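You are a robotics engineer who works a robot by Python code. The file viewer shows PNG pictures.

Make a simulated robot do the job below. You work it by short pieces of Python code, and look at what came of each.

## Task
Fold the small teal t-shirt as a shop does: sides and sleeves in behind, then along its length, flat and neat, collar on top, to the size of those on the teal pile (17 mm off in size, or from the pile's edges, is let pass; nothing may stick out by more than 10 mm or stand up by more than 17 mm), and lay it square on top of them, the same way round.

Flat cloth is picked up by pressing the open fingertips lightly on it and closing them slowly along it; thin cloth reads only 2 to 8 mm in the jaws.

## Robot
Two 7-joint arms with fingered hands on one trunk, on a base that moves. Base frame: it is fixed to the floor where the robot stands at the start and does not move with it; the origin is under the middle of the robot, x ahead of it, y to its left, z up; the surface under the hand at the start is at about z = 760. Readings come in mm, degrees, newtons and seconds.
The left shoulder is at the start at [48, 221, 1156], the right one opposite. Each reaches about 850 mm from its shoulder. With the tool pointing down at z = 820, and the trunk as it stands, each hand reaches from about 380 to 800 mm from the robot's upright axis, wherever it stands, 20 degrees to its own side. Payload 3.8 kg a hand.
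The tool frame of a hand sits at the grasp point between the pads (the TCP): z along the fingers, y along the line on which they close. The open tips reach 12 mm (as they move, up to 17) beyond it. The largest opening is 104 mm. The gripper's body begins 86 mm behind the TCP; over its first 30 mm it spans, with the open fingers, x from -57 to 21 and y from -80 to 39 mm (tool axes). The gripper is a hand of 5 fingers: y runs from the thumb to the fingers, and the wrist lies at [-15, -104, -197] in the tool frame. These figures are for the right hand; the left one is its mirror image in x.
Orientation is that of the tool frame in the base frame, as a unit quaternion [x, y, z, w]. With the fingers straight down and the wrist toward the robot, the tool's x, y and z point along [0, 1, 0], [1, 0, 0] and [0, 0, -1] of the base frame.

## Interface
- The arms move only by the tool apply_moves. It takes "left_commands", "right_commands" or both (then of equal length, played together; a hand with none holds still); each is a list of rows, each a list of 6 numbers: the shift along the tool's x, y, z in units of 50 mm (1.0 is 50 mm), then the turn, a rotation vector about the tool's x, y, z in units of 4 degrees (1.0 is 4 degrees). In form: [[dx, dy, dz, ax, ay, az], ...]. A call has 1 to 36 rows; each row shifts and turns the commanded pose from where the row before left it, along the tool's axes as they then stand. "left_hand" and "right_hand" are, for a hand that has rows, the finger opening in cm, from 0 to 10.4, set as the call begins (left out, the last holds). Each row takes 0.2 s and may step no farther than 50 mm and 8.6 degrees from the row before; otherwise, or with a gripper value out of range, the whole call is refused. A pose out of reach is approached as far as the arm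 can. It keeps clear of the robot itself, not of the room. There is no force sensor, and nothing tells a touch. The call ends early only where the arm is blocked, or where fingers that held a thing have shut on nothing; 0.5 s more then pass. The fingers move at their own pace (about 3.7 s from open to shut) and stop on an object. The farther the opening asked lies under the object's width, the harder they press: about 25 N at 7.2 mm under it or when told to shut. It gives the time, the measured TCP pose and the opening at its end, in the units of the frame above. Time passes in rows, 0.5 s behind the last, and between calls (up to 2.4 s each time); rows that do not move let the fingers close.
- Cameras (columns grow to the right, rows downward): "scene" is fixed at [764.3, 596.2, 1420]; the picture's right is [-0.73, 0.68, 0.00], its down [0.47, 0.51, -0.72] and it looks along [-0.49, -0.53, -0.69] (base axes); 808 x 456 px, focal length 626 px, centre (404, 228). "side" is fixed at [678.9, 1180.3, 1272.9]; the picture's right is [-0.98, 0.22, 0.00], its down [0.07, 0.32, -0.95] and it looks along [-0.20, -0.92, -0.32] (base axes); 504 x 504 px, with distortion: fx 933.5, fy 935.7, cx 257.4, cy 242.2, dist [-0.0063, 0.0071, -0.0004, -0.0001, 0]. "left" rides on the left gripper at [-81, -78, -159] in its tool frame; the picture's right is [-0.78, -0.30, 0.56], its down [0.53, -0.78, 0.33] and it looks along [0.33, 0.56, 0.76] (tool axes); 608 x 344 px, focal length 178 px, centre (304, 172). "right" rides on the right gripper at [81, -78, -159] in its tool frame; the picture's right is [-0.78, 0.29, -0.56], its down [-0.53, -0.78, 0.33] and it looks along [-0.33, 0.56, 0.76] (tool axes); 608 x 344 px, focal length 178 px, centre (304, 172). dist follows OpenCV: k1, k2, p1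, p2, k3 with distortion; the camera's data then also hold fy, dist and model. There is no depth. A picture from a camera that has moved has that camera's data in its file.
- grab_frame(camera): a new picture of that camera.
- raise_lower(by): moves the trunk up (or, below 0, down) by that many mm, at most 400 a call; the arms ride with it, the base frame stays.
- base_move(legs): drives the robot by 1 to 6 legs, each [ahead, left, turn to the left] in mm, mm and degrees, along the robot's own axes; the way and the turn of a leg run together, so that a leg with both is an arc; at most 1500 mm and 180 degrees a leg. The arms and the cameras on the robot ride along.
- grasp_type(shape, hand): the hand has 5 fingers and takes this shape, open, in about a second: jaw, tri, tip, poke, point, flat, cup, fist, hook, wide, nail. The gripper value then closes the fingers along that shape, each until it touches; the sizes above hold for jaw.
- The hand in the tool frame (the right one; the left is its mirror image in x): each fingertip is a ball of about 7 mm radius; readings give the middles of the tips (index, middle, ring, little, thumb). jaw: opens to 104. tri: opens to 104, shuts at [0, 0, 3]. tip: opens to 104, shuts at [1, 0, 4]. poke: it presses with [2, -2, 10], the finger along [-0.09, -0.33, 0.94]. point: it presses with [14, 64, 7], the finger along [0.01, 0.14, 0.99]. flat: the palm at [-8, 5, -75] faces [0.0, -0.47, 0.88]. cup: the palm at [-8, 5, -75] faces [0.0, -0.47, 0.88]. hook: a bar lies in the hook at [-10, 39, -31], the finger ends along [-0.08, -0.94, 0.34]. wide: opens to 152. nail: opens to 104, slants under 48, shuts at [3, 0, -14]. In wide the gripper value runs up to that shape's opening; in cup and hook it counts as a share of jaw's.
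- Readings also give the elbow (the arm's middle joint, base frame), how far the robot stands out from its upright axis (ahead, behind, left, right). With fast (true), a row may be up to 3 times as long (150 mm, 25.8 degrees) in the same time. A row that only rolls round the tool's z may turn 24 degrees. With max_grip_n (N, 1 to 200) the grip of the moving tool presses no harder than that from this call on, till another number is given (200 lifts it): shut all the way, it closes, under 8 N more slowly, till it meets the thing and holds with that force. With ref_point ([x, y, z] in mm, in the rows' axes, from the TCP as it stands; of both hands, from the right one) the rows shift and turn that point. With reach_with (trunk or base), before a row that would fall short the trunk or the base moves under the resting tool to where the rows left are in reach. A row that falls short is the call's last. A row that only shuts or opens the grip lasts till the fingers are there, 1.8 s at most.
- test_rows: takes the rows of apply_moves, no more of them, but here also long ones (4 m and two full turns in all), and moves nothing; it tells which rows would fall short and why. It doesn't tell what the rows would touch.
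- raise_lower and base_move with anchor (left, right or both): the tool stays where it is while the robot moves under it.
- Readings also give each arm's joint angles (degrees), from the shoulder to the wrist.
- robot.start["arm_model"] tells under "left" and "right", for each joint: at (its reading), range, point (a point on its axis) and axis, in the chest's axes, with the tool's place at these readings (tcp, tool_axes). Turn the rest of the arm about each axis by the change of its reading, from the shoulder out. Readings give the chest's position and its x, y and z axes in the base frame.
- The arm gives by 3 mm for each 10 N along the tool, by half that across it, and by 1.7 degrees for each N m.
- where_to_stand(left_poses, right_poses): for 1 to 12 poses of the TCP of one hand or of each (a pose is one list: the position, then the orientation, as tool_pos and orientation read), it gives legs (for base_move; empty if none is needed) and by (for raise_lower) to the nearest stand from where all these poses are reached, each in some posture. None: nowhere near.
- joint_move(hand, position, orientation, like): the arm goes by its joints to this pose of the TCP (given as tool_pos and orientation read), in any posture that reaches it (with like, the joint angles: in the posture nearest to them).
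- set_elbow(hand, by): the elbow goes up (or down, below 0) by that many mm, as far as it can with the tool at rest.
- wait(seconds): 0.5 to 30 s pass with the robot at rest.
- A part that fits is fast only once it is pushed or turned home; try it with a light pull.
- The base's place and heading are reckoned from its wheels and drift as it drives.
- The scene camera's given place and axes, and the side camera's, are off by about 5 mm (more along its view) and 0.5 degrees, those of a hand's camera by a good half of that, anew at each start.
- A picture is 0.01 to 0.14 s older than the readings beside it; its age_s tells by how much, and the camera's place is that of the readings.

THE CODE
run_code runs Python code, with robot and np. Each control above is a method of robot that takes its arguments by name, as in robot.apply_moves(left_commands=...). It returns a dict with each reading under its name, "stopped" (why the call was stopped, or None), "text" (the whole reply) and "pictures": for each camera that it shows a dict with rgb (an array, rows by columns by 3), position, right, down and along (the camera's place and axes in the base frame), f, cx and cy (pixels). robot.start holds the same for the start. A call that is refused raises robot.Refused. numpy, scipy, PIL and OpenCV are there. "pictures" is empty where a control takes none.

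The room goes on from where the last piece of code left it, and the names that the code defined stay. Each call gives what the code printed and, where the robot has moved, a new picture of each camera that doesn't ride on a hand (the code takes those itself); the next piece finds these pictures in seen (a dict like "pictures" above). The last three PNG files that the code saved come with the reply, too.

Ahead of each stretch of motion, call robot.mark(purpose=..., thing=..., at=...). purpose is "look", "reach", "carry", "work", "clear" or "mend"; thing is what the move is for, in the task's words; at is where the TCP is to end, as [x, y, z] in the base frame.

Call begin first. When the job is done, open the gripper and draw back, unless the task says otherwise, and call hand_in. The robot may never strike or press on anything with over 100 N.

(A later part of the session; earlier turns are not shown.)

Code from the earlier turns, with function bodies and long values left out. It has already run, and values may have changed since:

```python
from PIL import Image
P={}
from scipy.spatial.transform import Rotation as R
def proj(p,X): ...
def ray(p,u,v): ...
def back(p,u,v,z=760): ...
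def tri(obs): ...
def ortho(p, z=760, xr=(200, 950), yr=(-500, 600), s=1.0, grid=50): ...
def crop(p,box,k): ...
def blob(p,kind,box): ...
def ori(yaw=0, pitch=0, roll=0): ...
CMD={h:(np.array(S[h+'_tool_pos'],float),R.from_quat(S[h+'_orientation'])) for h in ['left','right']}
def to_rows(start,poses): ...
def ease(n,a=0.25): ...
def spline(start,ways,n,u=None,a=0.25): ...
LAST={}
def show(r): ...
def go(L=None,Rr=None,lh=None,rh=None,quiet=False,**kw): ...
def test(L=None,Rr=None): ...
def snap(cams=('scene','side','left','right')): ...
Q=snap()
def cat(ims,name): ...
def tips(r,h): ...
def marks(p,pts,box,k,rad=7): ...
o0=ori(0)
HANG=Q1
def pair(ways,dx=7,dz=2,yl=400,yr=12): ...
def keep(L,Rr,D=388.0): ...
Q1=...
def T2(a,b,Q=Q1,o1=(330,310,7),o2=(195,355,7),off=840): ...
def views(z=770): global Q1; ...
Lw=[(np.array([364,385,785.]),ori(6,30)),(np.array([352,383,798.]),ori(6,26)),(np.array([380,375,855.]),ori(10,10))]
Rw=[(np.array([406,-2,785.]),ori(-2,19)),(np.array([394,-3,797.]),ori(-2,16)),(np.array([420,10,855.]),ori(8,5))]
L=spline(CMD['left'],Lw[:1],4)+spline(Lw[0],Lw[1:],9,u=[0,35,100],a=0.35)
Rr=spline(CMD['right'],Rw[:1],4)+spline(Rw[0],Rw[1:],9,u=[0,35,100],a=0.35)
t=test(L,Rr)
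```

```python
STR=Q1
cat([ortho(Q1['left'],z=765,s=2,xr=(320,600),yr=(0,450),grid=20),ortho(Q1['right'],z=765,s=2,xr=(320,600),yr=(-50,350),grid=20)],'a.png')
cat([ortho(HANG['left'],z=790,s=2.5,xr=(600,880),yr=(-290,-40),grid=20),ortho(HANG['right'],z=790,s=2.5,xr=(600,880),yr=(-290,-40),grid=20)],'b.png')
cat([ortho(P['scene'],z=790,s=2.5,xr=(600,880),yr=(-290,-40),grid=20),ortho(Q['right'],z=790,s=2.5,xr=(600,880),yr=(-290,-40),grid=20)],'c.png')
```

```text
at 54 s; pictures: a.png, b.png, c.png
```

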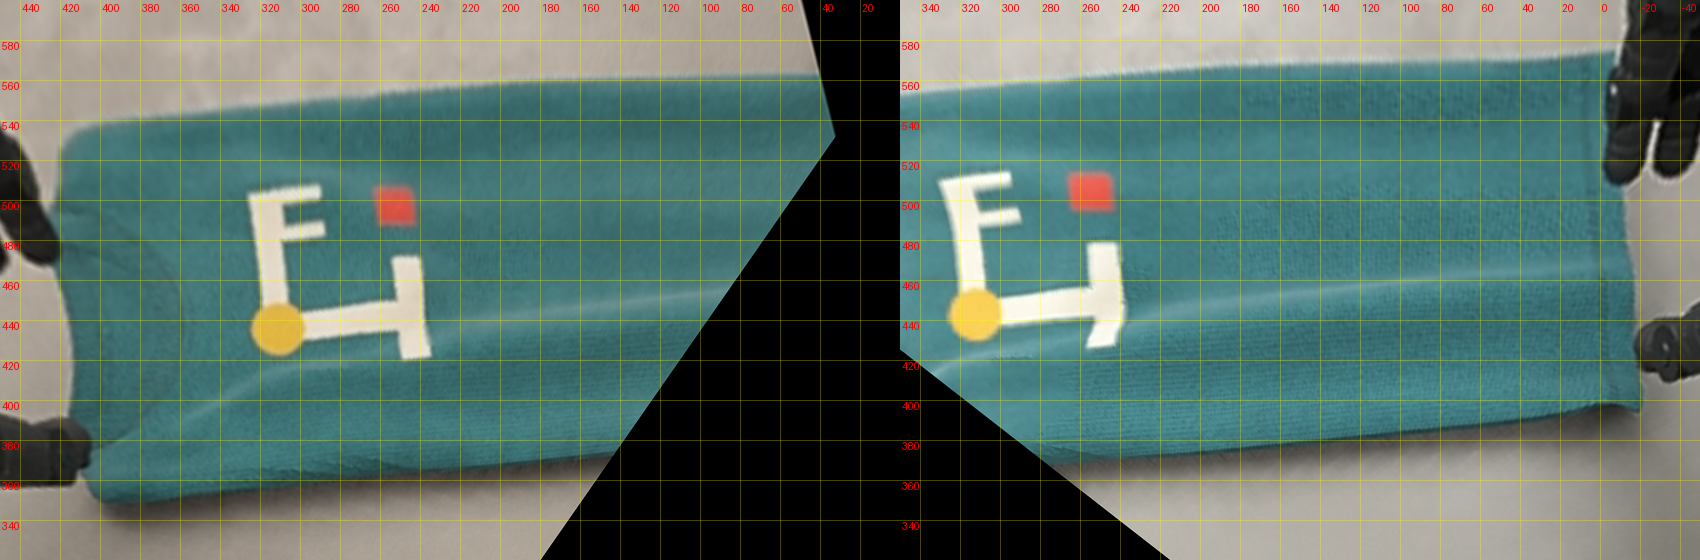

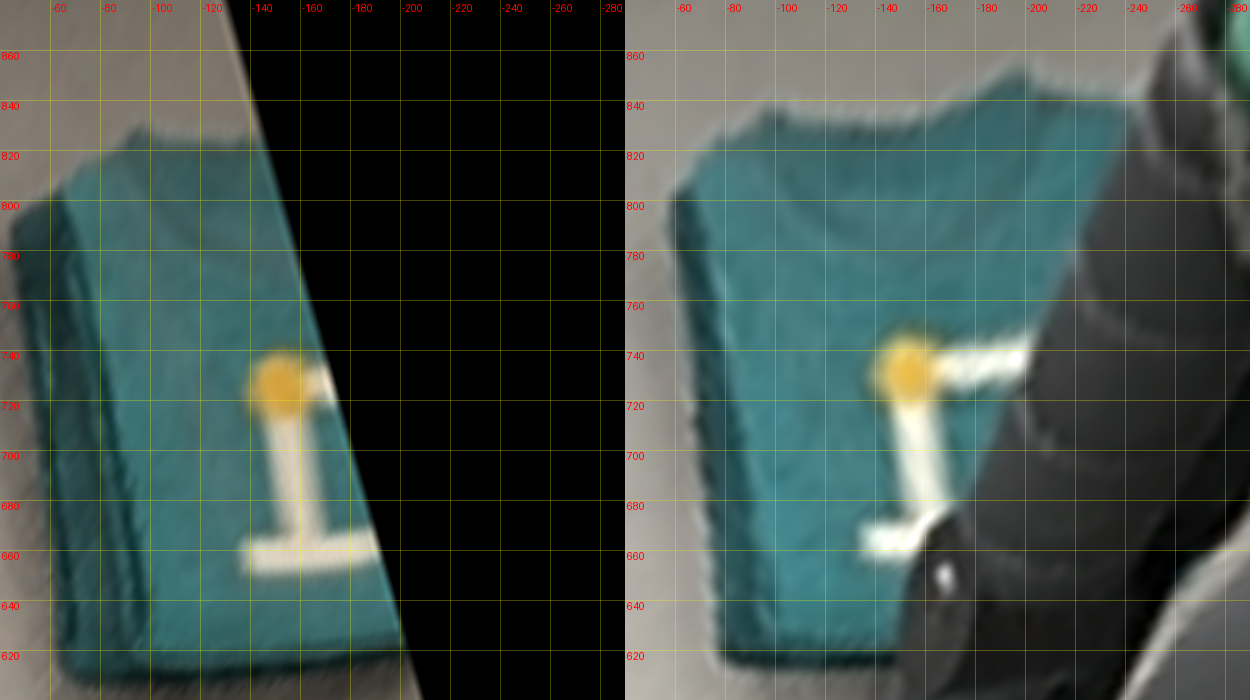

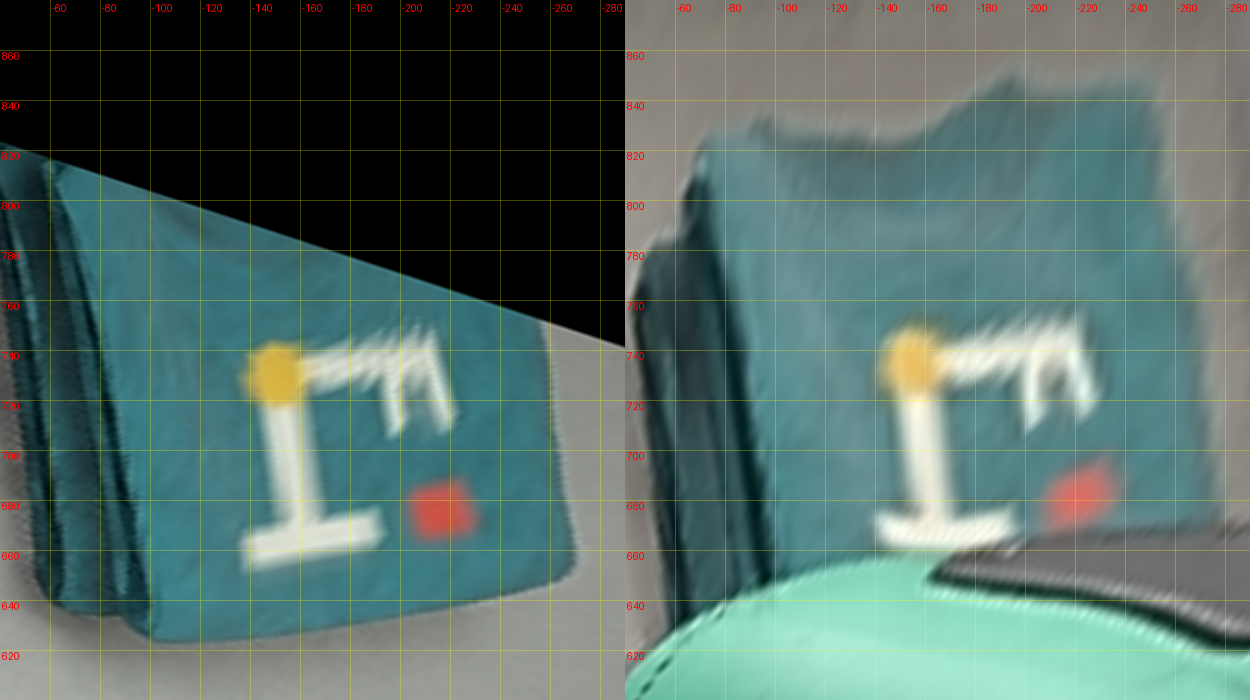

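```python
print('scissor bar end',tri([(P['scene'],383,137),(P['side'],413,278)]))
print('platform corner',tri([(P['scene'],403,37),(P['side'],455,165)]))
for uv in [(200,110),(100,165),(0,210)]: print('wall/table',back(P['scene'],*uv,758))
Image.fromarray(HANG['right']['rgb']).resize((1216,688),Image.LANCZOS).save('a.png')
AM=robot.start['arm_model']
def fk(h,q):
    m=AM[h]; T=np.eye(4); pts=[]
    for i in range(7):
        a=np.array(m['axis'][i]);a=a/np.linalg.norm(a);p=np.array(m['point'][i]); pts.append(T[:3,:3]@p+T[:3,3])
        Rm=R.from_rotvec(a*np.radians(q[i]-m['at'][i])).as_matrix(); M=np.eye(4);M[:3,:3]=Rm;M[:3,3]=p-Rm@p;T=T@M
    return T[:3,:3]@np.array(m['tcp'])+T[:3,3],T[:3,:3]@np.array(m['tool_axes']).T,np.array(pts)
CP=np.array(LAST['chest position']);CA=np.array(LAST['chest axes']).T
def chest(base=(0,0,0),dz=0):
    Rb=R.from_euler('z',base[2],degrees=True).as_matrix(); return Rb@(CP+[0,0,dz])+[base[0],base[1],0],Rb@CA
def fkb(h,q,base=(0,0,0),dz=0):
    c,A=chest(base,dz);p,M,pts=fk(h,q);return A@p+c,A@M,pts@A.T+c
for h in ['left','right']:
    p,M,pts=fkb(h,LAST[h+'_joint angles']);print(np.round(p),LAST[h+'_tool_pos'],np.round(pts[3]),LAST[h+'_elbow'],np.round(pts[5]))
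from scipy.optimize import least_squares
def ik(h,pos,rot,q0,base=(0,0,0),dz=0,w=0.02):
    lo,hi=np.array(AM[h]['range']).T
    def f(q):
        p,M,_=fkb(h,q,base,dz); return np.r_[p-pos,np.degrees((R.from_matrix(M)*rot.inv()).as_rotvec())*3,(q-q0)*w]
    s=least_squares(f,np.clip(q0,lo+2.1,hi-2.1),bounds=(lo+2,hi-2)); p,M,pts=fkb(h,s.x,base,dz)
    return s.x,np.linalg.norm(s.fun[:6]),pts
```

```text
scissor bar end (array([ 134.02196362, -132.45504489,  732.96348958]), [array([ 0.3, -0.4]), array([-0.4,  0.3])])
platform corner (array([  73.26986825, -140.39778295,  911.7398947 ]), [array([ 1.1, -1.7]), array([-1.6,  1.6])])
wall/table [ 353.47377005 -408.30892663  758.        ]
wall/table [ 564.2820841  -374.90677165  758.        ]
wall/table [ 728.04500133 -371.83948502  758.        ]
[379. 375. 856.] [379.5, 375.0, 855.1] [ -64.  479. 1071.] [-64.0, 479.0, 1071.2] [ 242.  365. 1032.]
[420.  10. 857.] [420.1, 10.0, 855.7] [ 324. -305. 1209.] [324.0, -305.1, 1209.0] [ 301.  -21. 1043.]
at 54 s; pictures: a.png
```

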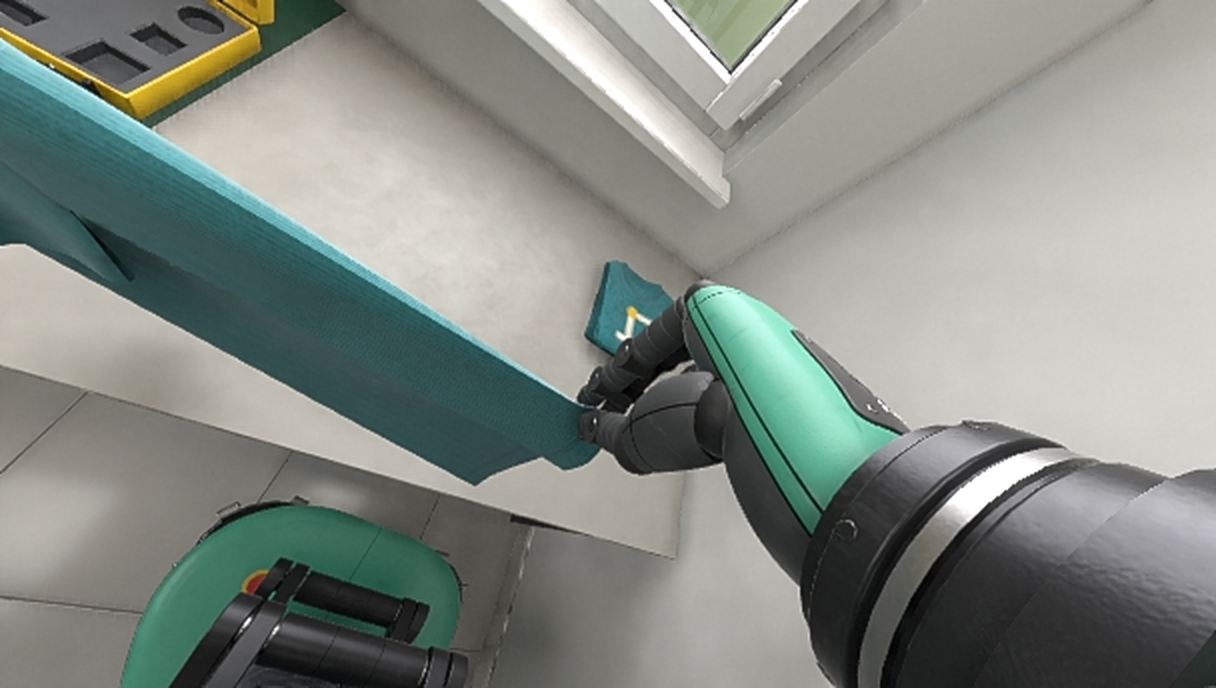

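```python
def track(h,q,poses,base=(0,0,0),dz=0,start=None):
    q=np.array(q,float); out=[]
    for p,rr in poses:
        q,e,pts=ik(h,np.array(p,float),rr,q,base,dz); out.append((q,e,pts))
    return out
# check against a past move: first lay-down
ways=[(410,1095,1),(520,975,4),(625,860,8),(700,795,10)]
a,b=pair(ways)
print(np.round(track('left',[-1.9,68.9,60.1,129.4,85.9,-108.0,21.6],spline((np.array([335,400,1135.]),o0),a,24))[-1][0]),'true 52,37,-30,53,48,-42,-3')
print(np.round(track('right',[128.4,27.0,-79.5,125.0,-90.1,99.5,-82.7],spline((np.array([342,12,1137.]),o0),b,24))[-1][0]),'true 87,2,-108,46,-133,43,-106')
def wall(p): return (p[1]-(-410+0.115*(p[0]-360)))
def report(h,res,step=3):
    for i,(q,e,pts) in enumerate(res):
        if i%step==0 or i==len(res)-1: print(h,i,np.round(q).astype(int),'e%.1f'%e,'elb',np.round(pts[3]).astype(int),'wr',np.round(pts[5]).astype(int),'wall',int(wall(pts[3])))
def sim(base,qL,qR):
    Rb=R.from_euler('z',base[2],degrees=True)
    st={h:(Rb.apply(CMD[h][0])+[base[0],base[1],0],Rb*CMD[h][1]) for h in CMD}
    gl=(np.array([394,193,775.]),ori(85,0,-10)); gr=(np.array([536,205,775.]),ori(105,0,10))
    wl=[(np.array([394,193,850.]),gl[1]),gl,(np.array([400,193,1020.]),ori(80,0,-10)),(np.array([600,100,1040.]),ori(30,25,-5)),(np.array([860,-65,1030.]),ori(-15,40,0)),(np.array([740,-85,930.]),ori(-15,40,0)),(np.array([628,-100,815.]),ori(-15,40,0))]
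    wr=[(np.array([536,205,850.]),gr[1]),gr,(np.array([540,205,1020.]),ori(100,0,10)),(np.array([700,0,1040.]),ori(55,25,5)),(np.array([880,-205,1030.]),ori(13,40,0)),(np.array([760,-225,930.]),ori(13,40,0)),(np.array([648,-240,815.]),ori(13,40,0))]
    for h,q,w in [('left',qL,wl),('right',qR,wr)]:
        s=st[h]
        for k,x in enumerate(w):
            res=track(h,q,spline(s,[x],10),base); q=res[-1][0]; s=x
            pts=res[-1][2]; print(h,k,np.round(q).astype(int),'e%.1f'%max(r_[1] for r_ in res),'elb',np.round(pts[3]).astype(int),'wr',np.round(pts[5]).astype(int),'wall',int(min(wall(r_[2][3]) for r_ in res)))
sim((90,30,5),LAST['left_joint angles'],LAST['right_joint angles'])
```

```text
[-64. 145.  15.  69. 148.   5.  -6.] true 52,37,-30,53,48,-42,-3
[  87.    1. -110.   45. -133.   43. -105.] true 87,2,-108,46,-133,43,-106
left 0 [  84   44 -100  137   57 -113  170] e31.7 elb [ 325  454 1097] wr [ 351  129 1052] wall 868
left 1 [  67   41 -100  129   40 -113  170] e31.4 elb [ 306  441 1030] wr [344 119 972] wall 857
left 2 [ 168   18 -130  140  117  -78  165] e28.9 elb [ 225  331 1419] wr [ 334   99 1212] wall 729
left 3 [ 157   -4 -136  115   79  -66  138] e0.0 elb [ 286  227 1396] wr [ 432   34 1173] wall 645
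left 4 [ 113  -19 -145   40   40  -20  114] e0.0 elb [ 395  169 1205] wr [ 664    3 1114] wall 574
left 5 [ 116  -13 -139   76   17  -49  136] e0.0 elb [ 397  193 1221] wr [ 544  -17 1014] wall 577
left 6 [ 103  -19 -144   85   10  -70  143] e0.0 elb [ 398  165 1160] wr [432 -32 899] wall 571
right 0 [ 117   -8 -145   70 -162  -43  -89] e16.3 elb [ 429 -105 1228] wr [ 602  100 1036] wall 148
right 1 [ 105   -7 -145   65 -162  -37  -97] e25.6 elb [ 439 -108 1170] wr [595  89 957] wall 292
right 2 [ 138   -9 -144   70 -161  -57  -72] e24.4 elb [ 384 -105 1323] wr [ 606  111 1212] wall 292
right 3 [ 139   38 -145   95 -161  -17  -79] e3.5 elb [ 368 -333 1297] wr [ 620 -161 1173] wall 75
right 4 [ 105   51 -109   73 -162   12  -97] e0.0 elb [ 378 -378 1174] wr [ 682 -266 1114] wall 28
right 5 [  28   58  -26  101 -162   22 -137] e0.0 elb [ 260 -418 1009] wr [ 562 -286 1014] wall -3
right 6 [ -11   41    1  110 -162   11 -159] e0.0 elb [ 132 -379  936] wr [ 450 -301  899] wall 5
at 54 s; pictures: none, as the robot has not moved
```

```python
rng=np.random.default_rng(0)
def margin(h,q):
    lo,hi=np.array(AM[h]['range']).T; return np.minimum(q-lo,hi-q).min()
def sols(h,pos,rot,base,n=60):
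    lo,hi=np.array(AM[h]['range']).T; out=[]
    for i in range(n):
        q,e,pts=ik(h,np.array(pos,float),rot,rng.uniform(lo,hi),base,w=0.002)
        if e<1 and margin(h,q)>6 and all(np.abs(q-o_[0]).max()>22 for o_ in out): out.append((q,pts))
    return sorted(out,key=lambda o_:o_[1][3][2])
for base in [(20,0,28),(90,30,5)]:
    print('BASE',base)
    for h,pos,rot in [('left',(394,193,775),ori(85,0,-10)),('right',(536,205,775),ori(105,0,10))]:
        for q,pts in sols(h,pos,rot,base,50): print(h,np.round(q).astype(int),'m',int(margin(h,q)),'elb',np.round(pts[3]).astype(int))
```

```text
BASE (20, 0, 28)
left [  17   -5  -48  101  -37 -109   95] m 6 elb [ 41 206 875]
left [  82   11 -108  101   46 -103  157] m 11 elb [ 192  371 1068]
left [  85   10 -110  101 -131  101  -21] m 13 elb [ 198  369 1082]
right [ 45  -7   2  61  31 -96 -67] m 15 elb [326 -47 945]
right [ 47   7 -21  61  56 -87 -57] m 27 elb [362 -99 951]
right [ 60  23 -56  61  88 -70 -52] m 44 elb [ 413 -145 1001]
right [ 61  23 -57  61 -91  70 128] m 43 elb [ 415 -146 1003]
right [ 79  28 -92  61 118 -55 -55] m 46 elb [ 445 -149 1067]
right [ 83  27 -99  61 -55  52 122] m 47 elb [ 449 -146 1082]
right [  98   21 -129   61  -21   44  108] m 17 elb [ 453 -116 1139]
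BASE (90, 30, 5)
left [-12  -3 -34 127 125 109 -84] m 6 elb [ 46 217 874]
left [-19 -13 -30 127 -63 -99  90] m 9 elb [ 23 164 894]
left [  93   26 -124  127 -119  103   12] m 12 elb [ 380  382 1119]
right [ 47 -16 -26  55  43 -90 -63] m 6 elb [342 -74 958]
right [  55   -6  -49   55 -113   81  124] m 17 elb [ 377 -115  975]
right [ 59  -3 -58  55  76 -76 -55] m 20 elb [ 389 -126  987]
right [ 70   2 -79  55  98 -66 -54] m 24 elb [ 416 -142 1026]
right [  83    1 -103   55  -56   55  121] m 24 elb [ 435 -140 1075]
right [  98   -7 -135   55  -11   46  104] m 12 elb [ 438 -104 1140]
at 54 s; pictures: none, as the robot has not moved
```

```python
def xf(b0,b1,pose):
    Ra=R.from_euler('z',b1[2]-b0[2],degrees=True)
    return (Ra.apply(pose[0]-[b0[0],b0[1],0])+[b1[0],b1[1],0],Ra*pose[1])
def full(h,q,B1,B2,g,lay,verbose=False):
    up=(g[0]+[0,0,250],g[1]); res=track(h,q,spline(g,[up],5),B1)
    s=xf(B1,B2,up); res2=track(h,res[-1][0],spline(s,lay[:1],10)+spline(lay[0],lay[1:],8),B2)
    allr=res+res2
    if verbose: report(h,allr,3)
    return int(min(margin(h,r_[0]) for r_ in allr)),round(max(r_[1] for r_ in allr),1),int(min(wall(r_[2][3]) for r_ in res2)),int(min(r_[2][3][2] for r_ in allr)),np.round(allr[-1][0]).astype(int),np.round(allr[-1][2][3]).astype(int)
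LAYL=[(np.array([855,-65,1020.]),ori(-15,35,0)),(np.array([740,-85,950.]),ori(-15,35,0)),(np.array([628,-100,815.]),ori(-15,35,0))]
LAYR=[(np.array([875,-205,1020.]),ori(10,35,0)),(np.array([760,-225,950.]),ori(10,35,0)),(np.array([648,-240,815.]),ori(10,35,0))]
B2=(90,40,4)
for B1 in [(30,0,36)]:
    for h,g,lay in [('left',(np.array([394,193,775.]),ori(80,0,-8)),LAYL),('right',(np.array([536,205,775.]),ori(103,0,8)),LAYR)]:
        for q,pts in sols(h,g[0],g[1],B1,45): print(h,np.round(q).astype(int),'elb',np.round(pts[3]).astype(int),full(h,q,B1,B2,g,lay))
```

```text
left [  16  -10  -51   98  -39 -103   86] elb [ 29 181 878] (2, np.float64(55.2), 568, 881, array([ 26,  -5, -55,  85, -40, -46,  56]), array([234, 221, 888]))
left [  71    7  -98   98 -148  107  -41] elb [ 146  363 1020] (2, np.float64(0.2), 567, 1031, array([ 107,  -21, -144,   85, -162,   64,  -37]), array([ 396,  162, 1178]))
left [ 105   -9 -128   98   68  -81  161] elb [ 208  320 1176] (8, np.float64(0.0), 593, 1130, array([  96,   -9, -131,   85,    7,  -67,  128]), array([ 410,  215, 1130]))
right [ 34  -2   6  79  34 -98 -62] elb [323 -53 909] (2, np.float64(0.0), 157, 871, array([ -4,  13,  15, 111,  42, -34, -27]), array([ 131, -251,  873]))
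right [ 36  17 -16  79  57 -86 -50] elb [ 373 -120  922] (3, np.float64(0.0), 146, 875, array([ -5,  16,  13, 111,  41, -32, -23]), array([ 129, -266,  877]))
right [  45   33  -39   79 -103   72  136] elb [ 422 -164  966] (2, np.float64(0.0), 69, 879, array([  -5,   19,   12,  111, -140,   31,  160]), array([ 128, -278,  882]))
right [ 50  37 -49  79  84 -66 -43] elb [ 438 -173  987] (26, np.float64(0.0), 22, 948, array([ -8,  45,  -3, 111,  11, -19,  33]), array([ 141, -385,  949]))
right [  86   44 -105   79  -58   42  131] elb [ 487 -166 1102] (2, np.float64(0.4), -27, 1118, array([  96,   76, -132,  111,  -43,  -38,  133]), array([ 265, -448, 1134]))
right [ 101   38 -128   79  147  -34  -62] elb [ 492 -138 1151] (2, np.float64(8.2), -23, 1149, array([ 107,   72, -145,  111,  136,   41,  -43]), array([ 279, -442, 1149]))
at 54 s; pictures: none, as the robot has not moved
```

```python
def pathq(h,q,B,ways,n=6,verbose=False):
    res=[];s=ways[0]
    for w in ways[1:]:
        rr=track(h,q,spline(s,[w],n),B);q=rr[-1][0];s=w;res+=rr
        if verbose: print('  ',np.round(q).astype(int),'e%.1f'%max(x[1] for x in rr),'elb',np.round(rr[-1][2][3]).astype(int),'wr',np.round(rr[-1][2][5]).astype(int))
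    return int(min(margin(h,r_[0]) for r_ in res)),round(float(max(r_[1] for r_ in res)),1),int(min(wall(r_[2][3]) for r_ in res)),int(min(r_[2][3][2] for r_ in res))
WL=[(np.array([394,193,775.]),ori(80,0,-8)),(np.array([420,193,900.]),ori(78,0,-8)),(np.array([480,170,1025.]),ori(62,10,-6)),(np.array([660,70,1035.]),ori(25,25,-3))]+LAYL
WR=[(np.array([536,205,775.]),ori(103,0,8)),(np.array([562,205,900.]),ori(101,0,8)),(np.array([620,145,1025.]),ori(85,15,6)),(np.array([760,-30,1035.]),ori(48,28,3))]+LAYR
for B in [(85,30,8),(75,10,14)]:
    print('BASE',B)
    for h,W in [('left',WL),('right',WR)]:
        for q,pts in sols(h,W[0][0],W[0][1],B,40): print(h,np.round(q).astype(int),'elb',np.round(pts[3]).astype(int),pathq(h,q,B,W,4))
```

```text
BASE (85, 30, 8)
left [-13  -7 -34 125 123 104 -93] elb [ 32 192 878] (2, 26.5, 573, 875)
left [  86   28 -117  125 -127  108    0] elb [ 346  403 1089] (2, 7.2, 568, 1101)
left [ 110   11 -137  125 -109   85   12] elb [ 382  329 1197] (2, 7.2, 569, 1132)
right [  43  -13  -25   63 -139   90  119] elb [335 -80 942] (2, 0.0, 217, 862)
right [ 69   8 -79  63  95 -62 -49] elb [ 423 -159 1022] (30, 0.0, -26, 1032)
right [ 71   9 -82  63 -81  60 130] elb [ 427 -160 1031] (2, 0.1, 40, 877)
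right [  86    8 -106   63  125  -48  -55] elb [ 447 -153 1087] (30, 0.1, -36, 1100)
right [ 101   -2 -135   63  -12   39  105] elb [ 448 -113 1153] (2, 0.0, -31, 1144)
BASE (75, 10, 14)
left [  -8   -7  -35  122  -53 -103   84] elb [ 29 175 872] (2, 24.9, 561, 871)
left [ 110   10 -136  122 -111   84    4] elb [ 341  334 1197] (2, 24.9, 581, 1116)
right [  41  -16  -12   64 -149   93  116] elb [325 -65 939] (2, 0.0, 201, 863)
right [  48    0  -38   64 -122   82  128] elb [ 373 -124  951] (2, 0.0, 149, 873)
right [ 53   5 -48  64  68 -76 -50] elb [ 391 -141  965] (27, 0.0, 83, 900)
right [  60    9  -61   64 -100   69  133] elb [ 412 -157  988] (2, 0.0, 62, 873)
right [ 66  12 -73  64  91 -63 -47] elb [ 429 -165 1013] (28, 0.0, -48, 1022)
right [ 72  13 -83  64 -80  57 132] elb [ 441 -167 1036] (2, 7.5, -46, 1046)
right [  83   13 -101   64  118  -49  -51] elb [ 456 -162 1077] (28, 0.0, -47, 1089)
right [  88   12 -110   64  -50   45  125] elb [ 460 -154 1100] (2, 7.5, -46, 1114)
at 54 s; pictures: none, as the robot has not moved
```

```python
B1=(30,0,36);B2=(90,35,4)
GL=(np.array([394,193,775.]),ori(83,0,-9));GR=(np.array([536,205,775.]),ori(104,0,9))
UL=(np.array([410,193,1025.]),ori(80,18,-6));UR=(np.array([552,205,1025.]),ori(102,18,6))
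HL=(GL[0]+[0,0,90],GL[1]);HR=(GR[0]+[0,0,90],GR[1])
like={'left':[112,-9,-128,102,70,-81,160],'right':[46,30,-34,82,72,-82,-45]}
for h,H,G,U,lay in [('left',HL,GL,UL,LAYL),('right',HR,GR,UR,LAYR)]:
    q,e,pts=ik(h,H[0],H[1],np.array(like[h],float),B1); like[h]=q; print(h,np.round(q),e)
    print(pathq(h,q,B1,[H,G,U],4,True))
    q2=track(h,q,spline(H,[G],3)+spline(G,[U],5),B1)[-1][0]
    print(np.round(xf(B1,B2,U)[0]));print(pathq(h,q2,B2,[xf(B1,B2,U)]+lay,5,True))
    q0=np.array(LAST[h+'_joint angles'])
    for s in np.linspace(0,1,9):
        p,M,pts=fkb(h,q0+(q-q0)*s,B1); cam=p+M@np.array([81 if h=='right' else -81,-78,-159])
        print('   jm',np.round(p).astype(int),'z',np.round(M[:,2],1),'cam',np.round(cam).astype(int),'wr',np.round(pts[5]).astype(int),'elb',np.round(pts[3]).astype(int))
print('rear table leg',back(P['scene'],730,270,0))
```

```text
left [ 117.   -5. -120.  105.   78.  -85.  160.] 0.0015297275621469699
   [ 106  -10 -129   98   71  -80  164] e0.0 elb [ 211  312 1182] wr [336  95 967]
   [ 132   -9 -109  100   86 -105  146] e0.0 elb [ 176  286 1310] wr [ 351   41 1178]
(7, 0.0, 717, 1181)
[ 515.   -3. 1025.]
   [ 110  -15 -133   39   52  -22   90] e0.0 elb [ 403  183 1196] wr [ 667    1 1122]
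   [ 114   -6 -129   77   23  -47  119] e0.0 elb [ 407  225 1218] wr [ 552  -19 1052]
   [ 100  -11 -135   86    9  -67  132] e0.0 elb [ 409  201 1145] wr [440 -34 917]
(8, 0.0, 587, 1145)
   jm [117 526 856] z [ 0.1  0.1 -1. ] cam [103 395 999] wr [  11  438 1032] elb [-303  349 1071]
   jm [171 481 828] z [ 0.4 -0.2 -0.9] cam [ 144  411 1008] wr [  40  435 1004] elb [-274  337 1002]
   jm [267 402 837] z [ 0.5 -0.5 -0.7] cam [ 208  406 1022] wr [106 413 991] elb [-211  341  942]
   jm [361 294 886] z [ 0.5 -0.7 -0.4] cam [ 289  365 1052] wr [ 191  367 1010] elb [-123  356  911]
   jm [412 166 946] z [ 0.4 -0.9 -0.3] cam [ 363  280 1096] wr [ 265  294 1056] elb [-24 375 919]
   jm [407  52 968] z [ 0.1 -0.9 -0.3] cam [ 403  167 1125] wr [ 305  201 1100] elb [ 69 388 966]
   jm [378  -1 932] z [-0.  -0.8 -0.6] cam [ 411   70 1110] wr [ 314  115 1112] elb [ 141  387 1045]
   jm [367  47 871] z [-0.  -0.5 -0.9] cam [ 415   43 1059] wr [ 316   72 1087] elb [ 183  368 1141]
   jm [394 193 865] z [ 0.2 -0.  -1. ] cam [ 439  109 1035] wr [ 336   95 1057] elb [ 192  330 1238]
right [ 48.  31. -30.  86.  75. -85. -37.] 0.0015142281433641333
   [ 43  28 -33  77  73 -77 -46] e0.0 elb [ 411 -151  954] wr [606 115 968]
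   [ 52  34 -17  94  86 -84 -31] e0.0 elb [ 447 -165 1001] wr [ 616   55 1178]
(30, 0.0, 231, 954)
[ 641.  -68. 1025.]
   [ 56  26 -14  73  32 -44  -1] e0.0 elb [ 378 -287 1000] wr [ 682 -254 1122]
   [ 25  33  -3 102  31 -44   6] e0.0 elb [ 266 -333  931] wr [ 567 -274 1052]
   [ -7  31   4 111  29 -24   3] e0.0 elb [ 129 -338  909] wr [ 455 -289  917]
(32, 0.0, 78, 907)
   jm [364 255 857] z [ 0.1  0.1 -1. ] cam [ 241  249 1008] wr [ 286  159 1043] elb [ 471  -56 1209]
   jm [236 283 869] z [-0.6  0.1 -0.8] cam [ 243  286 1063] wr [ 287  190 1066] elb [ 476  -57 1175]
   jm [158 340 976] z [-0.9  0.3 -0.2] cam [ 292  316 1115] wr [ 303  213 1089] elb [ 478  -61 1142]
   jm [ 199  406 1116] z [-0.7  0.6  0.5] cam [ 375  324 1131] wr [ 334  228 1110] elb [ 476  -69 1110]
   jm [ 350  443 1194] z [0.  0.7 0.7] cam [ 452  306 1101] wr [ 378  233 1124] elb [ 472  -79 1079]
   jm [ 526  426 1157] z [0.7 0.6 0.4] cam [ 492  268 1049] wr [ 432  225 1126] elb [ 466  -93 1050]
   jm [ 626  363 1032] z [ 0.9  0.3 -0.3] cam [ 493  222 1011] wr [ 492  204 1116] elb [ 457 -110 1023]
   jm [613 282 910] z [ 0.5  0.1 -0.9] cam [ 485  173 1009] wr [ 552  167 1092] elb [ 445 -130  998]
   jm [536 205 865] z [-0.2 -0.  -1. ] cam [ 501  116 1035] wr [ 606  115 1058] elb [ 430 -152  976]
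rear table leg [-848.88496662  334.68017665    0.        ]
at 54 s; pictures: none, as the robot has not moved
```

```python
q,e,pts=ik('right',HR[0],HR[1],np.array([48,31,-30,86,-105,85,143.]),B1);qR=q
q0=np.array(LAST['right_joint angles'])
for s in np.linspace(0,1,7):
    p,M,pts=fkb('right',q0+(q-q0)*s,B1); cam=p+M@np.array([81,-78,-159])
    print('   jm',np.round(p).astype(int),'z',np.round(M[:,2],1),'cam',np.round(cam).astype(int),'wr',np.round(pts[5]).astype(int),'elb',np.round(pts[3]).astype(int))
print(pathq('right',qR,B1,[HR,GR,UR],4,True))
q2=track('right',qR,spline(HR,[GR],3)+spline(GR,[UR],5),B1)[-1][0]
for yaw,pit,rol in [(10,35,0),(18,35,0),(18,45,0),(18,35,-10),(18,35,10)]:
    lay=[(x[0],ori(yaw,pit,rol)) for x in LAYR]
    print(yaw,pit,rol);print(pathq('right',q2,B2,[xf(B1,B2,UR)]+lay,5,True))
print('LEFT by rows')
sL=xf((0,0,0),B1,CMD['left'])
print(pathq('left',np.array(LAST['left_joint angles']),B1,[sL,(np.array([300,400,900.]),ori(58,5,-3)),(np.array([380,270,890.]),ori(74,0,-7)),HL,GL,UL],6,True))
```

```text
jm [364 255 857] z [ 0.1  0.1 -1. ] cam [ 241  249 1008] wr [ 286  159 1043] elb [ 471  -56 1209]
   jm [346 321 895] z [-0.2  0.5 -0.8] cam [ 305  303 1085] wr [ 291  198 1074] elb [ 477  -58 1164]
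   jm [375 360 934] z [-0.1  0.8 -0.5] cam [ 405  290 1114] wr [ 322  224 1104] elb [ 477  -66 1121]
   jm [435 358 947] z [ 0.3  0.9 -0.4] cam [ 478  229 1087] wr [ 378  233 1124] elb [ 472  -79 1079]
   jm [491 321 929] z [ 0.6  0.6 -0.6] cam [ 492  163 1043] wr [ 452  220 1124] elb [ 463  -98 1040]
   jm [523 264 894] z [ 0.4  0.2 -0.9] cam [ 480  127 1026] wr [ 532  181 1102] elb [ 449 -123 1005]
   jm [536 205 865] z [-0.2 -0.  -1. ] cam [ 501  116 1035] wr [ 606  115 1057] elb [ 430 -152  976]
   [  43   28  -33   77 -107   77  134] e0.0 elb [ 411 -151  954] wr [606 115 967]
   [ 52  34 -17  94 -94  85 149] e0.0 elb [ 447 -165 1000] wr [ 616   55 1178]
(22, 0.0, 231, 953)
10 35 0
   [  54   18   -3   73 -152   48  170] e0.0 elb [ 382 -254  987] wr [ 682 -254 1122]
   [  26   18    7  102 -151   51  170] e0.0 elb [ 273 -270  903] wr [ 567 -274 1052]
   [  -5   18   11  111 -141   31  161] e0.0 elb [ 128 -280  881] wr [ 455 -289  917]
(2, 0.0, 79, 878)
18 35 0
   [  58   28  -14   68 -131   44  164] e0.0 elb [ 381 -296 1011] wr [ 691 -281 1122]
   [  26   35   -2   98 -133   43  170] e0.0 elb [ 269 -339  937] wr [ 576 -301 1052]
   [  -6   36    5  108 -125   23  160] e0.0 elb [ 137 -357  921] wr [ 464 -316  917]
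(2, 0.0, 78, 916)
18 45 0
   [  51   25   -8   71 -127   34  155] e0.0 elb [ 364 -289  982] wr [ 677 -285 1086]
   [  20   31    2   99 -126   32  159] e0.0 elb [ 248 -326  918] wr [ 562 -305 1016]
   [ -9  33   6 104 -89  13 121] e0.0 elb [ 123 -344  913] wr [ 450 -320  881]
(12, 0.0, 67, 909)
18 35 -10
   [  57   28  -16   71 -138   43  162] e0.0 elb [ 378 -296 1007] wr [ 685 -264 1123]
   [  26   36   -5  101 -141   42  170] e0.0 elb [ 267 -346  941] wr [ 570 -284 1053]
   [  -7   36    3  110 -141   21  166] e0.0 elb [ 134 -358  922] wr [ 458 -299  918]
(2, 0.0, 73, 920)
18 35 10
   [  59   28  -13   64 -125   44  165] e0.0 elb [ 383 -296 1014] wr [ 696 -297 1117]
   [  27   32    2   95 -126   45  170] e0.0 elb [ 273 -330  933] wr [ 581 -317 1047]
   [  -5   30   10  105 -111   29  151] e0.0 elb [ 140 -335  906] wr [ 469 -332  912]
(2, 0.0, 82, 905)
LEFT by rows
   [-57 131  50 133  46 -76 117] e1.3 elb [ -23  489 1229] wr [ 215  310 1086]
   [-64 145  62 127  58 -74 137] e54.1 elb [  51  469 1224] wr [ 262  248 1101]
   [-64 145  61 131  58 -65 149] e108.8 elb [  51  470 1223] wr [ 244  237 1092]
   [-64 145  48 129  49 -53 154] e140.5 elb [  49  472 1217] wr [ 230  267 1033]
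   [-64 145  84 133  61 -90 136] e134.1 elb [  52  466 1234] wr [ 237  196 1204]
(2, 140.5, 853, 1071)
at 54 s; pictures: none, as the robot has not moved
```

```python
q0=np.array(LAST['left_joint angles'])
for name,vias in [('straight',[]),('fwd',[(np.array([300,440,855.]),ori(30,8,0)),(np.array([400,300,860.]),ori(55,3,-4))]),('fwd2',[(np.array([290,400,850.]),ori(40,5,0))])]:
    print(name); res=track('left',q0,spline(sL,vias+[HL],18),B1); report('left',res,4)
    print(pathq('left',res[-1][0],B1,[HL,GL,UL],4,True))
```

```text
straight
left 0 [-54  58  39 140  27 -50  50] e0.0 elb [-302  352 1070] wr [  15  434 1031] wall 837
left 4 [-12  62  -3 142  17 -77  67] e16.2 elb [-228  403 1014] wr [  99  372 1037] wall 880
left 8 [  31   49  -52  141    6 -105   90] e0.0 elb [-100  431  971] wr [ 173  262 1044] wall 894
left 12 [  77   28  -93  125   34 -113  131] e0.0 elb [  81  445 1061] wr [ 261  170 1051] wall 887
left 16 [  84    7  -96  106   47 -113  145] e0.0 elb [ 164  380 1084] wr [ 332   99 1057] wall 812
left 17 [  84    6  -96  105   47 -113  145] e0.0 elb [ 167  376 1084] wr [ 336   95 1057] wall 808
   [  77    5 -104   98   40 -104  147] e0.0 elb [ 162  363 1047] wr [336  95 967]
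   [ 124   -7 -104  100   79 -113  145] e0.0 elb [ 186  308 1277] wr [ 351   41 1178]
(2, 0.0, 737, 1047)
fwd
left 0 [-53  60  39 139  28 -50  50] e0.0 elb [-299  357 1072] wr [  17  438 1031] wall 842
left 4 [-51 101  32 133  24 -49  84] e0.0 elb [-169  480 1172] wr [ 123  413 1034] wall 950
left 8 [-64 134  48 124  34 -59 106] e0.0 elb [  -2  490 1208] wr [ 235  335 1040] wall 941
left 12 [-64 145  56 124  48 -63 126] e54.5 elb [  50  470 1221] wr [ 265  272 1069] wall 916
left 16 [-64 145  61 130  57 -65 148] e106.1 elb [  51  470 1223] wr [ 245  239 1091] wall 915
left 17 [-64 145  61 131  58 -65 149] e108.8 elb [  51  470 1223] wr [ 244  237 1092] wall 915
   [-64 145  48 129  49 -53 154] e140.5 elb [  49  472 1217] wr [ 230  267 1033]
   [-64 145  84 133  61 -90 136] e128.8 elb [  52  466 1234] wr [ 237  196 1204]
(2, 140.5, 911, 1217)
fwd2
left 0 [-53  59  39 139  27 -50  50] e0.0 elb [-300  356 1071] wr [  17  436 1031] wall 841
left 4 [-52 103  31 137  23 -58  93] e0.0 elb [-159  483 1176] wr [ 121  383 1033] wall 952
left 8 [-64 135  48 131  35 -69 115] e0.0 elb [   3  489 1208] wr [ 213  300 1038] wall 939
left 12 [-64 145  55 128  49 -69 135] e52.1 elb [  50  471 1220] wr [ 246  256 1066] wall 916
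left 16 [-64 145  61 131  58 -66 149] e106.1 elb [  51  470 1223] wr [ 244  238 1091] wall 915
left 17 [-64 145  61 131  58 -65 149] e108.8 elb [  51  470 1223] wr [ 244  237 1092] wall 915
   [-64 145  48 129  49 -53 154] e140.5 elb [  49  472 1217] wr [ 230  267 1033]
   [-64 145  84 133  61 -90 136] e128.8 elb [  52  466 1234] wr [ 237  196 1204]
(2, 140.5, 911, 1217)
at 54 s; pictures: none, as the robot has not moved
```

```python
qlow,e,pts=ik('left',sL[0],sL[1],np.array([-25,25,20,139,20,-75,15.]),B1);print(np.round(qlow),e,np.round(pts[3]))
for name,vias in [('straight',[]),('fwd',[(np.array([300,420,860.]),ori(45,5,0))])]:
    print(name); res=track('left',qlow,spline(sL,vias+[HL],18),B1); report('left',res,4)
def jm(h,q0,q1,B,n=7):
    p0=fkb(h,q0,B)[0];p1=fkb(h,q1,B)[0];d=(p1-p0);mx=0
    for s in np.linspace(0,1,n):
        p,M,pts=fkb(h,q0+(q1-q0)*s,B); t_=np.clip((p-p0)@d/(d@d),0,1); mx=max(mx,np.linalg.norm(p-p0-t_*d))
        print('   jm',np.round(p).astype(int),'z',np.round(M[:,2],1),'wr',np.round(pts[5]).astype(int),'elb',np.round(pts[3]).astype(int))
    print('dev',mx)
V=(np.array([330,380,865.]),ori(55,0,0))
res=track('left',qlow,spline(sL,[V],8),B1);print(np.round(res[-1][0]));jm('left',res[-1][0],like['left'],B1)
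```

```text
[-24.  24.  29. 139.  29. -67.  11.] 0.004682669019201991 [-233.  246.  921.]
straight
left 0 [-24  24  28 140  28 -68  12] e0.0 elb [-231  246  920] wr [  15  434 1031] wall 723
left 4 [-10  10   7 142   1 -84  20] e16.2 elb [-141  217  874] wr [  99  372 1037] wall 685
left 8 [ -6   0 -21 141 -31 -92  38] e0.0 elb [-90 175 866] wr [ 173  262 1044] wall 636
left 12 [   2  -14  -38  125  -51 -100   54] e0.0 elb [-15 134 876] wr [ 262  170 1051] wall 586
left 16 [  13  -21  -46  106  -52 -109   72] e0.0 elb [ 48 132 894] wr [ 332   99 1057] wall 578
left 17 [  14  -21  -47  105  -51 -110   74] e0.0 elb [ 52 135 895] wr [ 336   95 1057] wall 580
fwd
left 0 [-23  24  28 139  28 -68  12] e0.0 elb [-229  250  919] wr [  18  436 1032] wall 727
left 4 [ -1  23   0 135   8 -83  24] e0.0 elb [-137  291  885] wr [ 136  390 1041] wall 758
left 8 [ 13  11 -21 128 -12 -94  35] e0.0 elb [-44 273 871] wr [ 231  310 1049] wall 728
left 12 [  17   -6  -37  117  -35 -104   56] e0.0 elb [ 24 211 876] wr [ 302  198 1053] wall 659
left 16 [  17  -18  -47  106  -48 -112   75] e0.0 elb [ 55 153 892] wr [ 335  100 1057] wall 597
left 17 [  16  -19  -48  105  -48 -112   76] e0.0 elb [ 56 149 893] wr [ 336   95 1057] wall 594
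[  18.    7.  -23.  124.  -15. -102.   37.]
   jm [330 380 865] z [-0.  0. -1.] wr [ 258  303 1062] elb [-11 271 874]
   jm [432 250 944] z [ 0.3 -0.2 -0.9] wr [ 296  226 1121] elb [ 59 301 905]
   jm [456 118 990] z [ 0.3 -0.4 -0.9] wr [ 307  144 1154] elb [117 324 955]
   jm [433  28 978] z [ 0.2 -0.4 -0.9] wr [ 302   75 1153] elb [ 161  339 1017]
   jm [403  11 926] z [ 0.1 -0.4 -0.9] wr [ 299   37 1123] elb [ 188  346 1089]
   jm [390  73 874] z [ 0.1 -0.2 -1. ] wr [ 309   43 1081] elb [ 199  342 1164]
   jm [394 193 865] z [ 0.2 -0.  -1. ] wr [ 336   95 1057] elb [ 192  330 1238]
dev 203.49552473395562
at 54 s; pictures: none, as the robot has not moved
```

```python
robot.mark(purpose='reach',thing='small teal t-shirt, both sides at mid length',at=[536,205,865])
r=robot.base_move(legs=[[30,0,36]])
def sync(r):
    LAST.clear();LAST.update(r)
    for h in ['left','right']: CMD[h]=(np.array(r[h+'_tool_pos'],float),R.from_quat(r[h+'_orientation']))
sync(r);show(r);print(r['stands out'])
B1=tuple(r['robot x, y, heading'])
```

```text
left [118.6 535.2 855.5] err [0. 0. 0.] rot [0. 0. 0.] w 44.8 j [-54.5, 57.8, 40.8, 139.6, 28.3, -49.6, 48.6] elb [-303.0, 361.1, 1071.1]
right [363.9 262.  855.6] err [0. 0. 0.] rot [0. 0. 0.] w 43.1 j [111.6, 21.4, -122.8, 124.6, -140.4, 70.2, -67.0] elb [469.0, -49.9, 1209.0]
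t 55.7 stopped None chest [34.7, 14.4, 1160.9] base [29.4, 10.7, 35.7]
[480.0, 370.0, 560.0, 370.0]
at 56 s; pictures: scene, side
```

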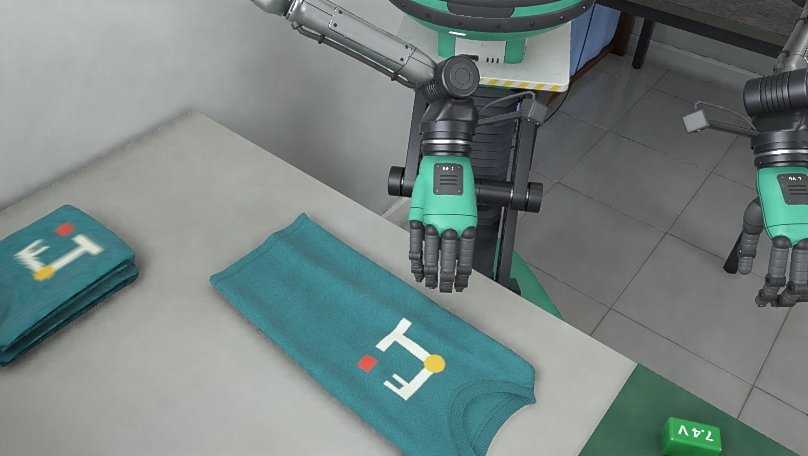

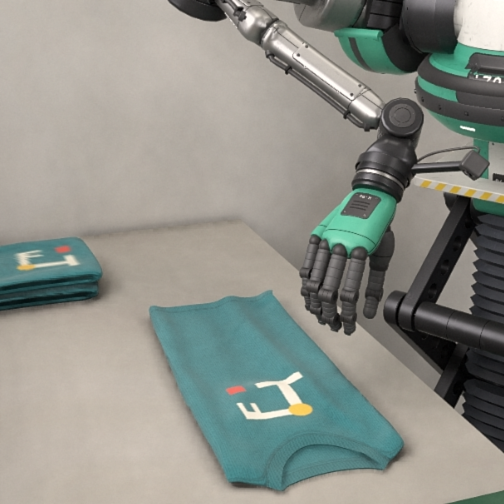

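```python
B1=(27.9,9.5,35.6)
HR=(np.array([537,206,850.]),ori(103,1.5,9))
qR,e,pts=ik('right',HR[0],HR[1],np.array([47,30,-31,85,-105,84,142.]),B1);print(np.round(qR),e)
jm('right',np.array(LAST['right_joint angles']),qR,B1)
robot.mark(purpose='reach',thing='small teal t-shirt, far side at mid length',at=[537,206,850])
r=robot.joint_move(hand='right',position=HR[0].tolist(),orientation=HR[1].as_quat().tolist(),like=[float(v) for v in qR])
LAST.clear();LAST.update(r);CMD['right']=HR;show(r)
```

```text
[  45.   32.  -29.   86. -105.   82.  141.] 0.0007321017991165517
   jm [364 263 857] z [ 0.1  0.1 -1. ] wr [ 285  168 1043] elb [ 469  -50 1209]
   jm [344 328 893] z [-0.2  0.5 -0.8] wr [ 290  206 1072] elb [ 474  -52 1162]
   jm [372 366 930] z [-0.1  0.8 -0.5] wr [ 322  231 1101] elb [ 474  -61 1117]
   jm [432 365 941] z [ 0.2  0.9 -0.4] wr [ 380  238 1118] elb [ 469  -76 1073]
   jm [489 327 919] z [ 0.5  0.6 -0.6] wr [ 455  222 1114] elb [ 458  -97 1033]
   jm [523 268 882] z [ 0.4  0.2 -0.9] wr [ 535  180 1087] elb [ 442 -123  998]
   jm [537 206 850] z [-0.2 -0.  -1. ] wr [ 606  109 1040] elb [ 421 -154  969]
dev 145.805651854565
left [118.9 535.  855.7] err [ 0.3 -0.2  0.2] rot [ 0.   0.1 -0.1] w 44.8 j [-54.5, 57.8, 41.0, 139.7, 28.5, -49.8, 48.6] elb [-303.1, 361.0, 1069.9]
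right [537.4 206.  849.4] err [ 0.4  0.  -0.6] rot [ 0.1 -0.  -0.2] w 43.1 j [45.8, 32.5, -30.6, 85.8, -103.7, 81.5, 141.7] elb [424.1, -158.0, 971.1]
t 59.9 stopped None chest [34.8, 14.2, 1160.3] base [29.4, 10.7, 35.6]
at 60 s; pictures: scene, side
```

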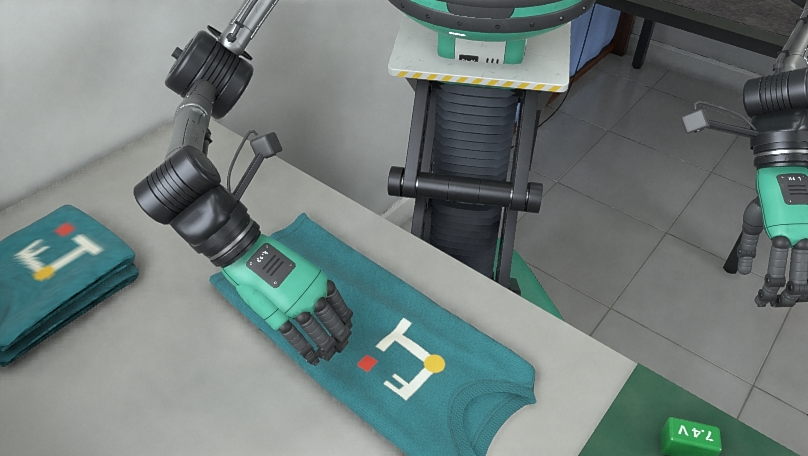

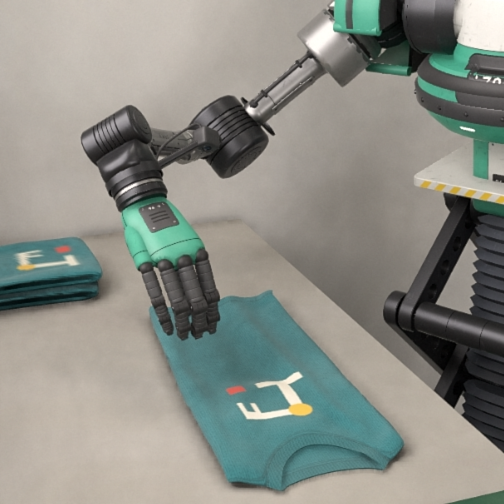

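```python
HL=(np.array([394,193,850.]),ori(83,1.5,-9))
GL=(np.array([394,193,775.]),HL[1]);GR=(np.array([537,206,775.]),HR[1])
B2=(90,35,4)
layR=[(x[0],ori(15,42,0)) for x in LAYR];layL=[(x[0],ori(-12,42,0)) for x in LAYL]
contL=[GL,UL]+[xf(B2,B1,x) for x in layL];contR=[GR,UR]+[xf(B2,B1,x) for x in layR]
cands={'straight':[], 'a':[(np.array([240,405,850.]),ori(58,3,-3))],'b':[(np.array([255,410,845.]),ori(60,3,-3))],'c':[(np.array([270,420,840.]),ori(58,2,-3))],'d':[(np.array([230,420,830.]),ori(62,0,-6))]}
for k,v in cands.items():
    L=spline(CMD['left'],v+[HL],16); res=track('left',LAST['left_joint angles'],L,B1)
    print(k,np.round(res[-1][0]),round(max(x[1] for x in res),1))
    t=robot.test_rows(left_commands=to_rows(CMD['left'],L+contL),right_commands=to_rows(CMD['right'],[HR]*16+contR)); print('   ',[l for l in t['text'].split('\n') if 'fingertips' not in l])
```

```text
straight [  18.  -16.  -51.  103.  -46. -113.   81.] 16.5
    ['left hand would fall short: row 4, 5, 6, 7, 8, 9, 10 (row 4: joint 4 at its end (1 is at the shoulder); short by 33.0 mm and 3.0 degrees; another posture of the arm reaches the last pose; with reach_with the robot looks for a place from which the rows are in reach)']
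a [  18.  -16.  -51.  103.  -46. -113.   81.] 4.2
    ["left hand would fall short: row 15, 16, 18, 19 (row 15: the arm would meet the robot's body; short by 10.0 mm and 1.0 degrees; another posture of the arm reaches the last pose; with reach_with the robot looks for a place from which the rows are in reach)"]
b [  18.  -16.  -51.  103.  -46. -113.   81.] 0.0
    ["left hand would fall short: row 15, 16, 18, 19 (row 15: the arm would meet the robot's body; short by 9.0 mm and 1.0 degrees; another posture of the arm reaches the last pose; with reach_with the robot looks for a place from which the rows are in reach)"]
c [-64. 145.  59. 131.  56. -64. 151.] 119.8
    ["left hand would fall short: row 15, 16, 18, 19 (row 15: the arm would meet the robot's body; short by 9.0 mm and 1.0 degrees; another posture of the arm reaches the last pose; with reach_with the robot looks for a place from which the rows are in reach)"]
d [-64. 145.  59. 131.  56. -64. 151.] 119.8
    ["left hand would fall short: row 15, 16, 18, 19 (row 15: the arm would meet the robot's body; short by 8.0 mm and 1.0 degrees; another posture of the arm reaches the last pose; with reach_with the robot looks for a place from which the rows are in reach)"]
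at 60 s; pictures: scene, side
```

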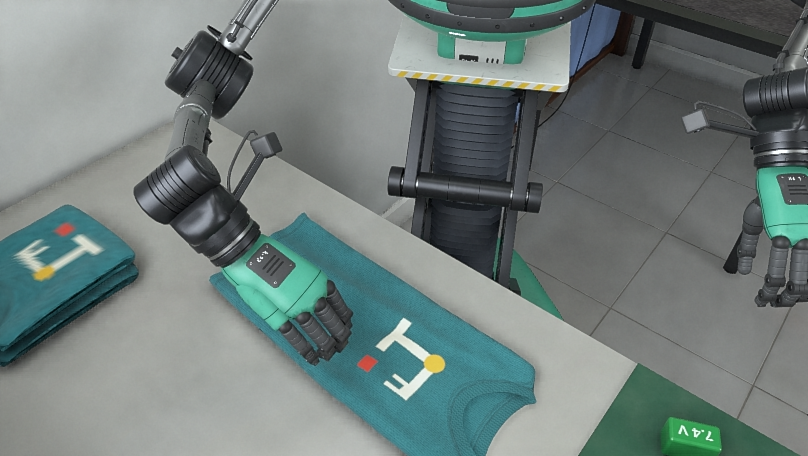

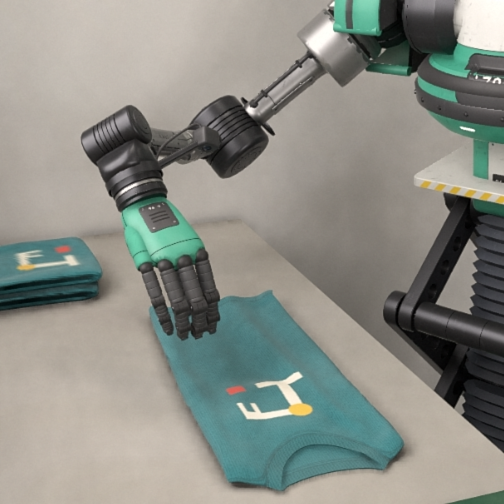

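```python
V=(np.array([385,262,855.]),ori(58,2,-4))
L=spline(CMD['left'],[(np.array([258,415,848.]),ori(52,4,-2)),V],13)
t=test(L)
q=np.array([18,-5,-35,110,-25,-100,55.])
for like_ in [[18,-5,-35,110,-25,-100,55],[50,25,-70,110,10,-100,90],[80,25,-100,110,40,-90,120],[110,10,-122,110,65,-75,135]]:
    q,e,pts=ik('left',V[0],V[1],np.array(like_,float),B1);print(np.round(q),round(e,2),np.round(pts[3]))
if 'every row is in reach' in t['text']:
    robot.mark(purpose='reach',thing='small teal t-shirt, near side at mid length',at=[394,193,850])
    r=go(L)
```

```text
every row is in reach
left fingertips at the last pose, as now bent (base frame): [[406.0, 283.0, 853.0], [391.0, 292.0, 851.0], [377.0, 302.0, 854.0], [364.0, 311.0, 865.0], [369.0, 236.0, 851.0]]
[  18.   -4.  -42.  116.  -30. -103.   54.] 0.0 [ 24. 227. 876.]
[  52.   19.  -69.  116.   10. -110.   92.] 0.0 [ 66. 396. 962.]
[ 86.  23. -99. 116.  39. -98. 118.] 0.0 [ 111.  446. 1098.]
[ 115.   11. -124.  116.   58.  -77.  136.] 0.0 [ 147.  409. 1230.]
left [385.3 260.7 855.2] err [ 0.3 -1.3  0.2] rot [ 0.4  0.2 -0.2] w 44.8 j [36.4, 11.2, -56.1, 115.5, -7.9, -110.4, 74.5] elb [45.0, 332.9, 909.0]
right [537.1 205.6 849.5] err [ 0.1 -0.4 -0.5] rot [-0.  -0.2 -0.2] w 43.1 j [45.7, 32.6, -30.7, 85.8, -103.7, 81.4, 141.6] elb [423.1, -158.1, 972.2]
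t 63.3 stopped None chest [34.3, 13.8, 1161.3] base [29.4, 10.7, 35.6]
at 63 s; pictures: scene, side
```

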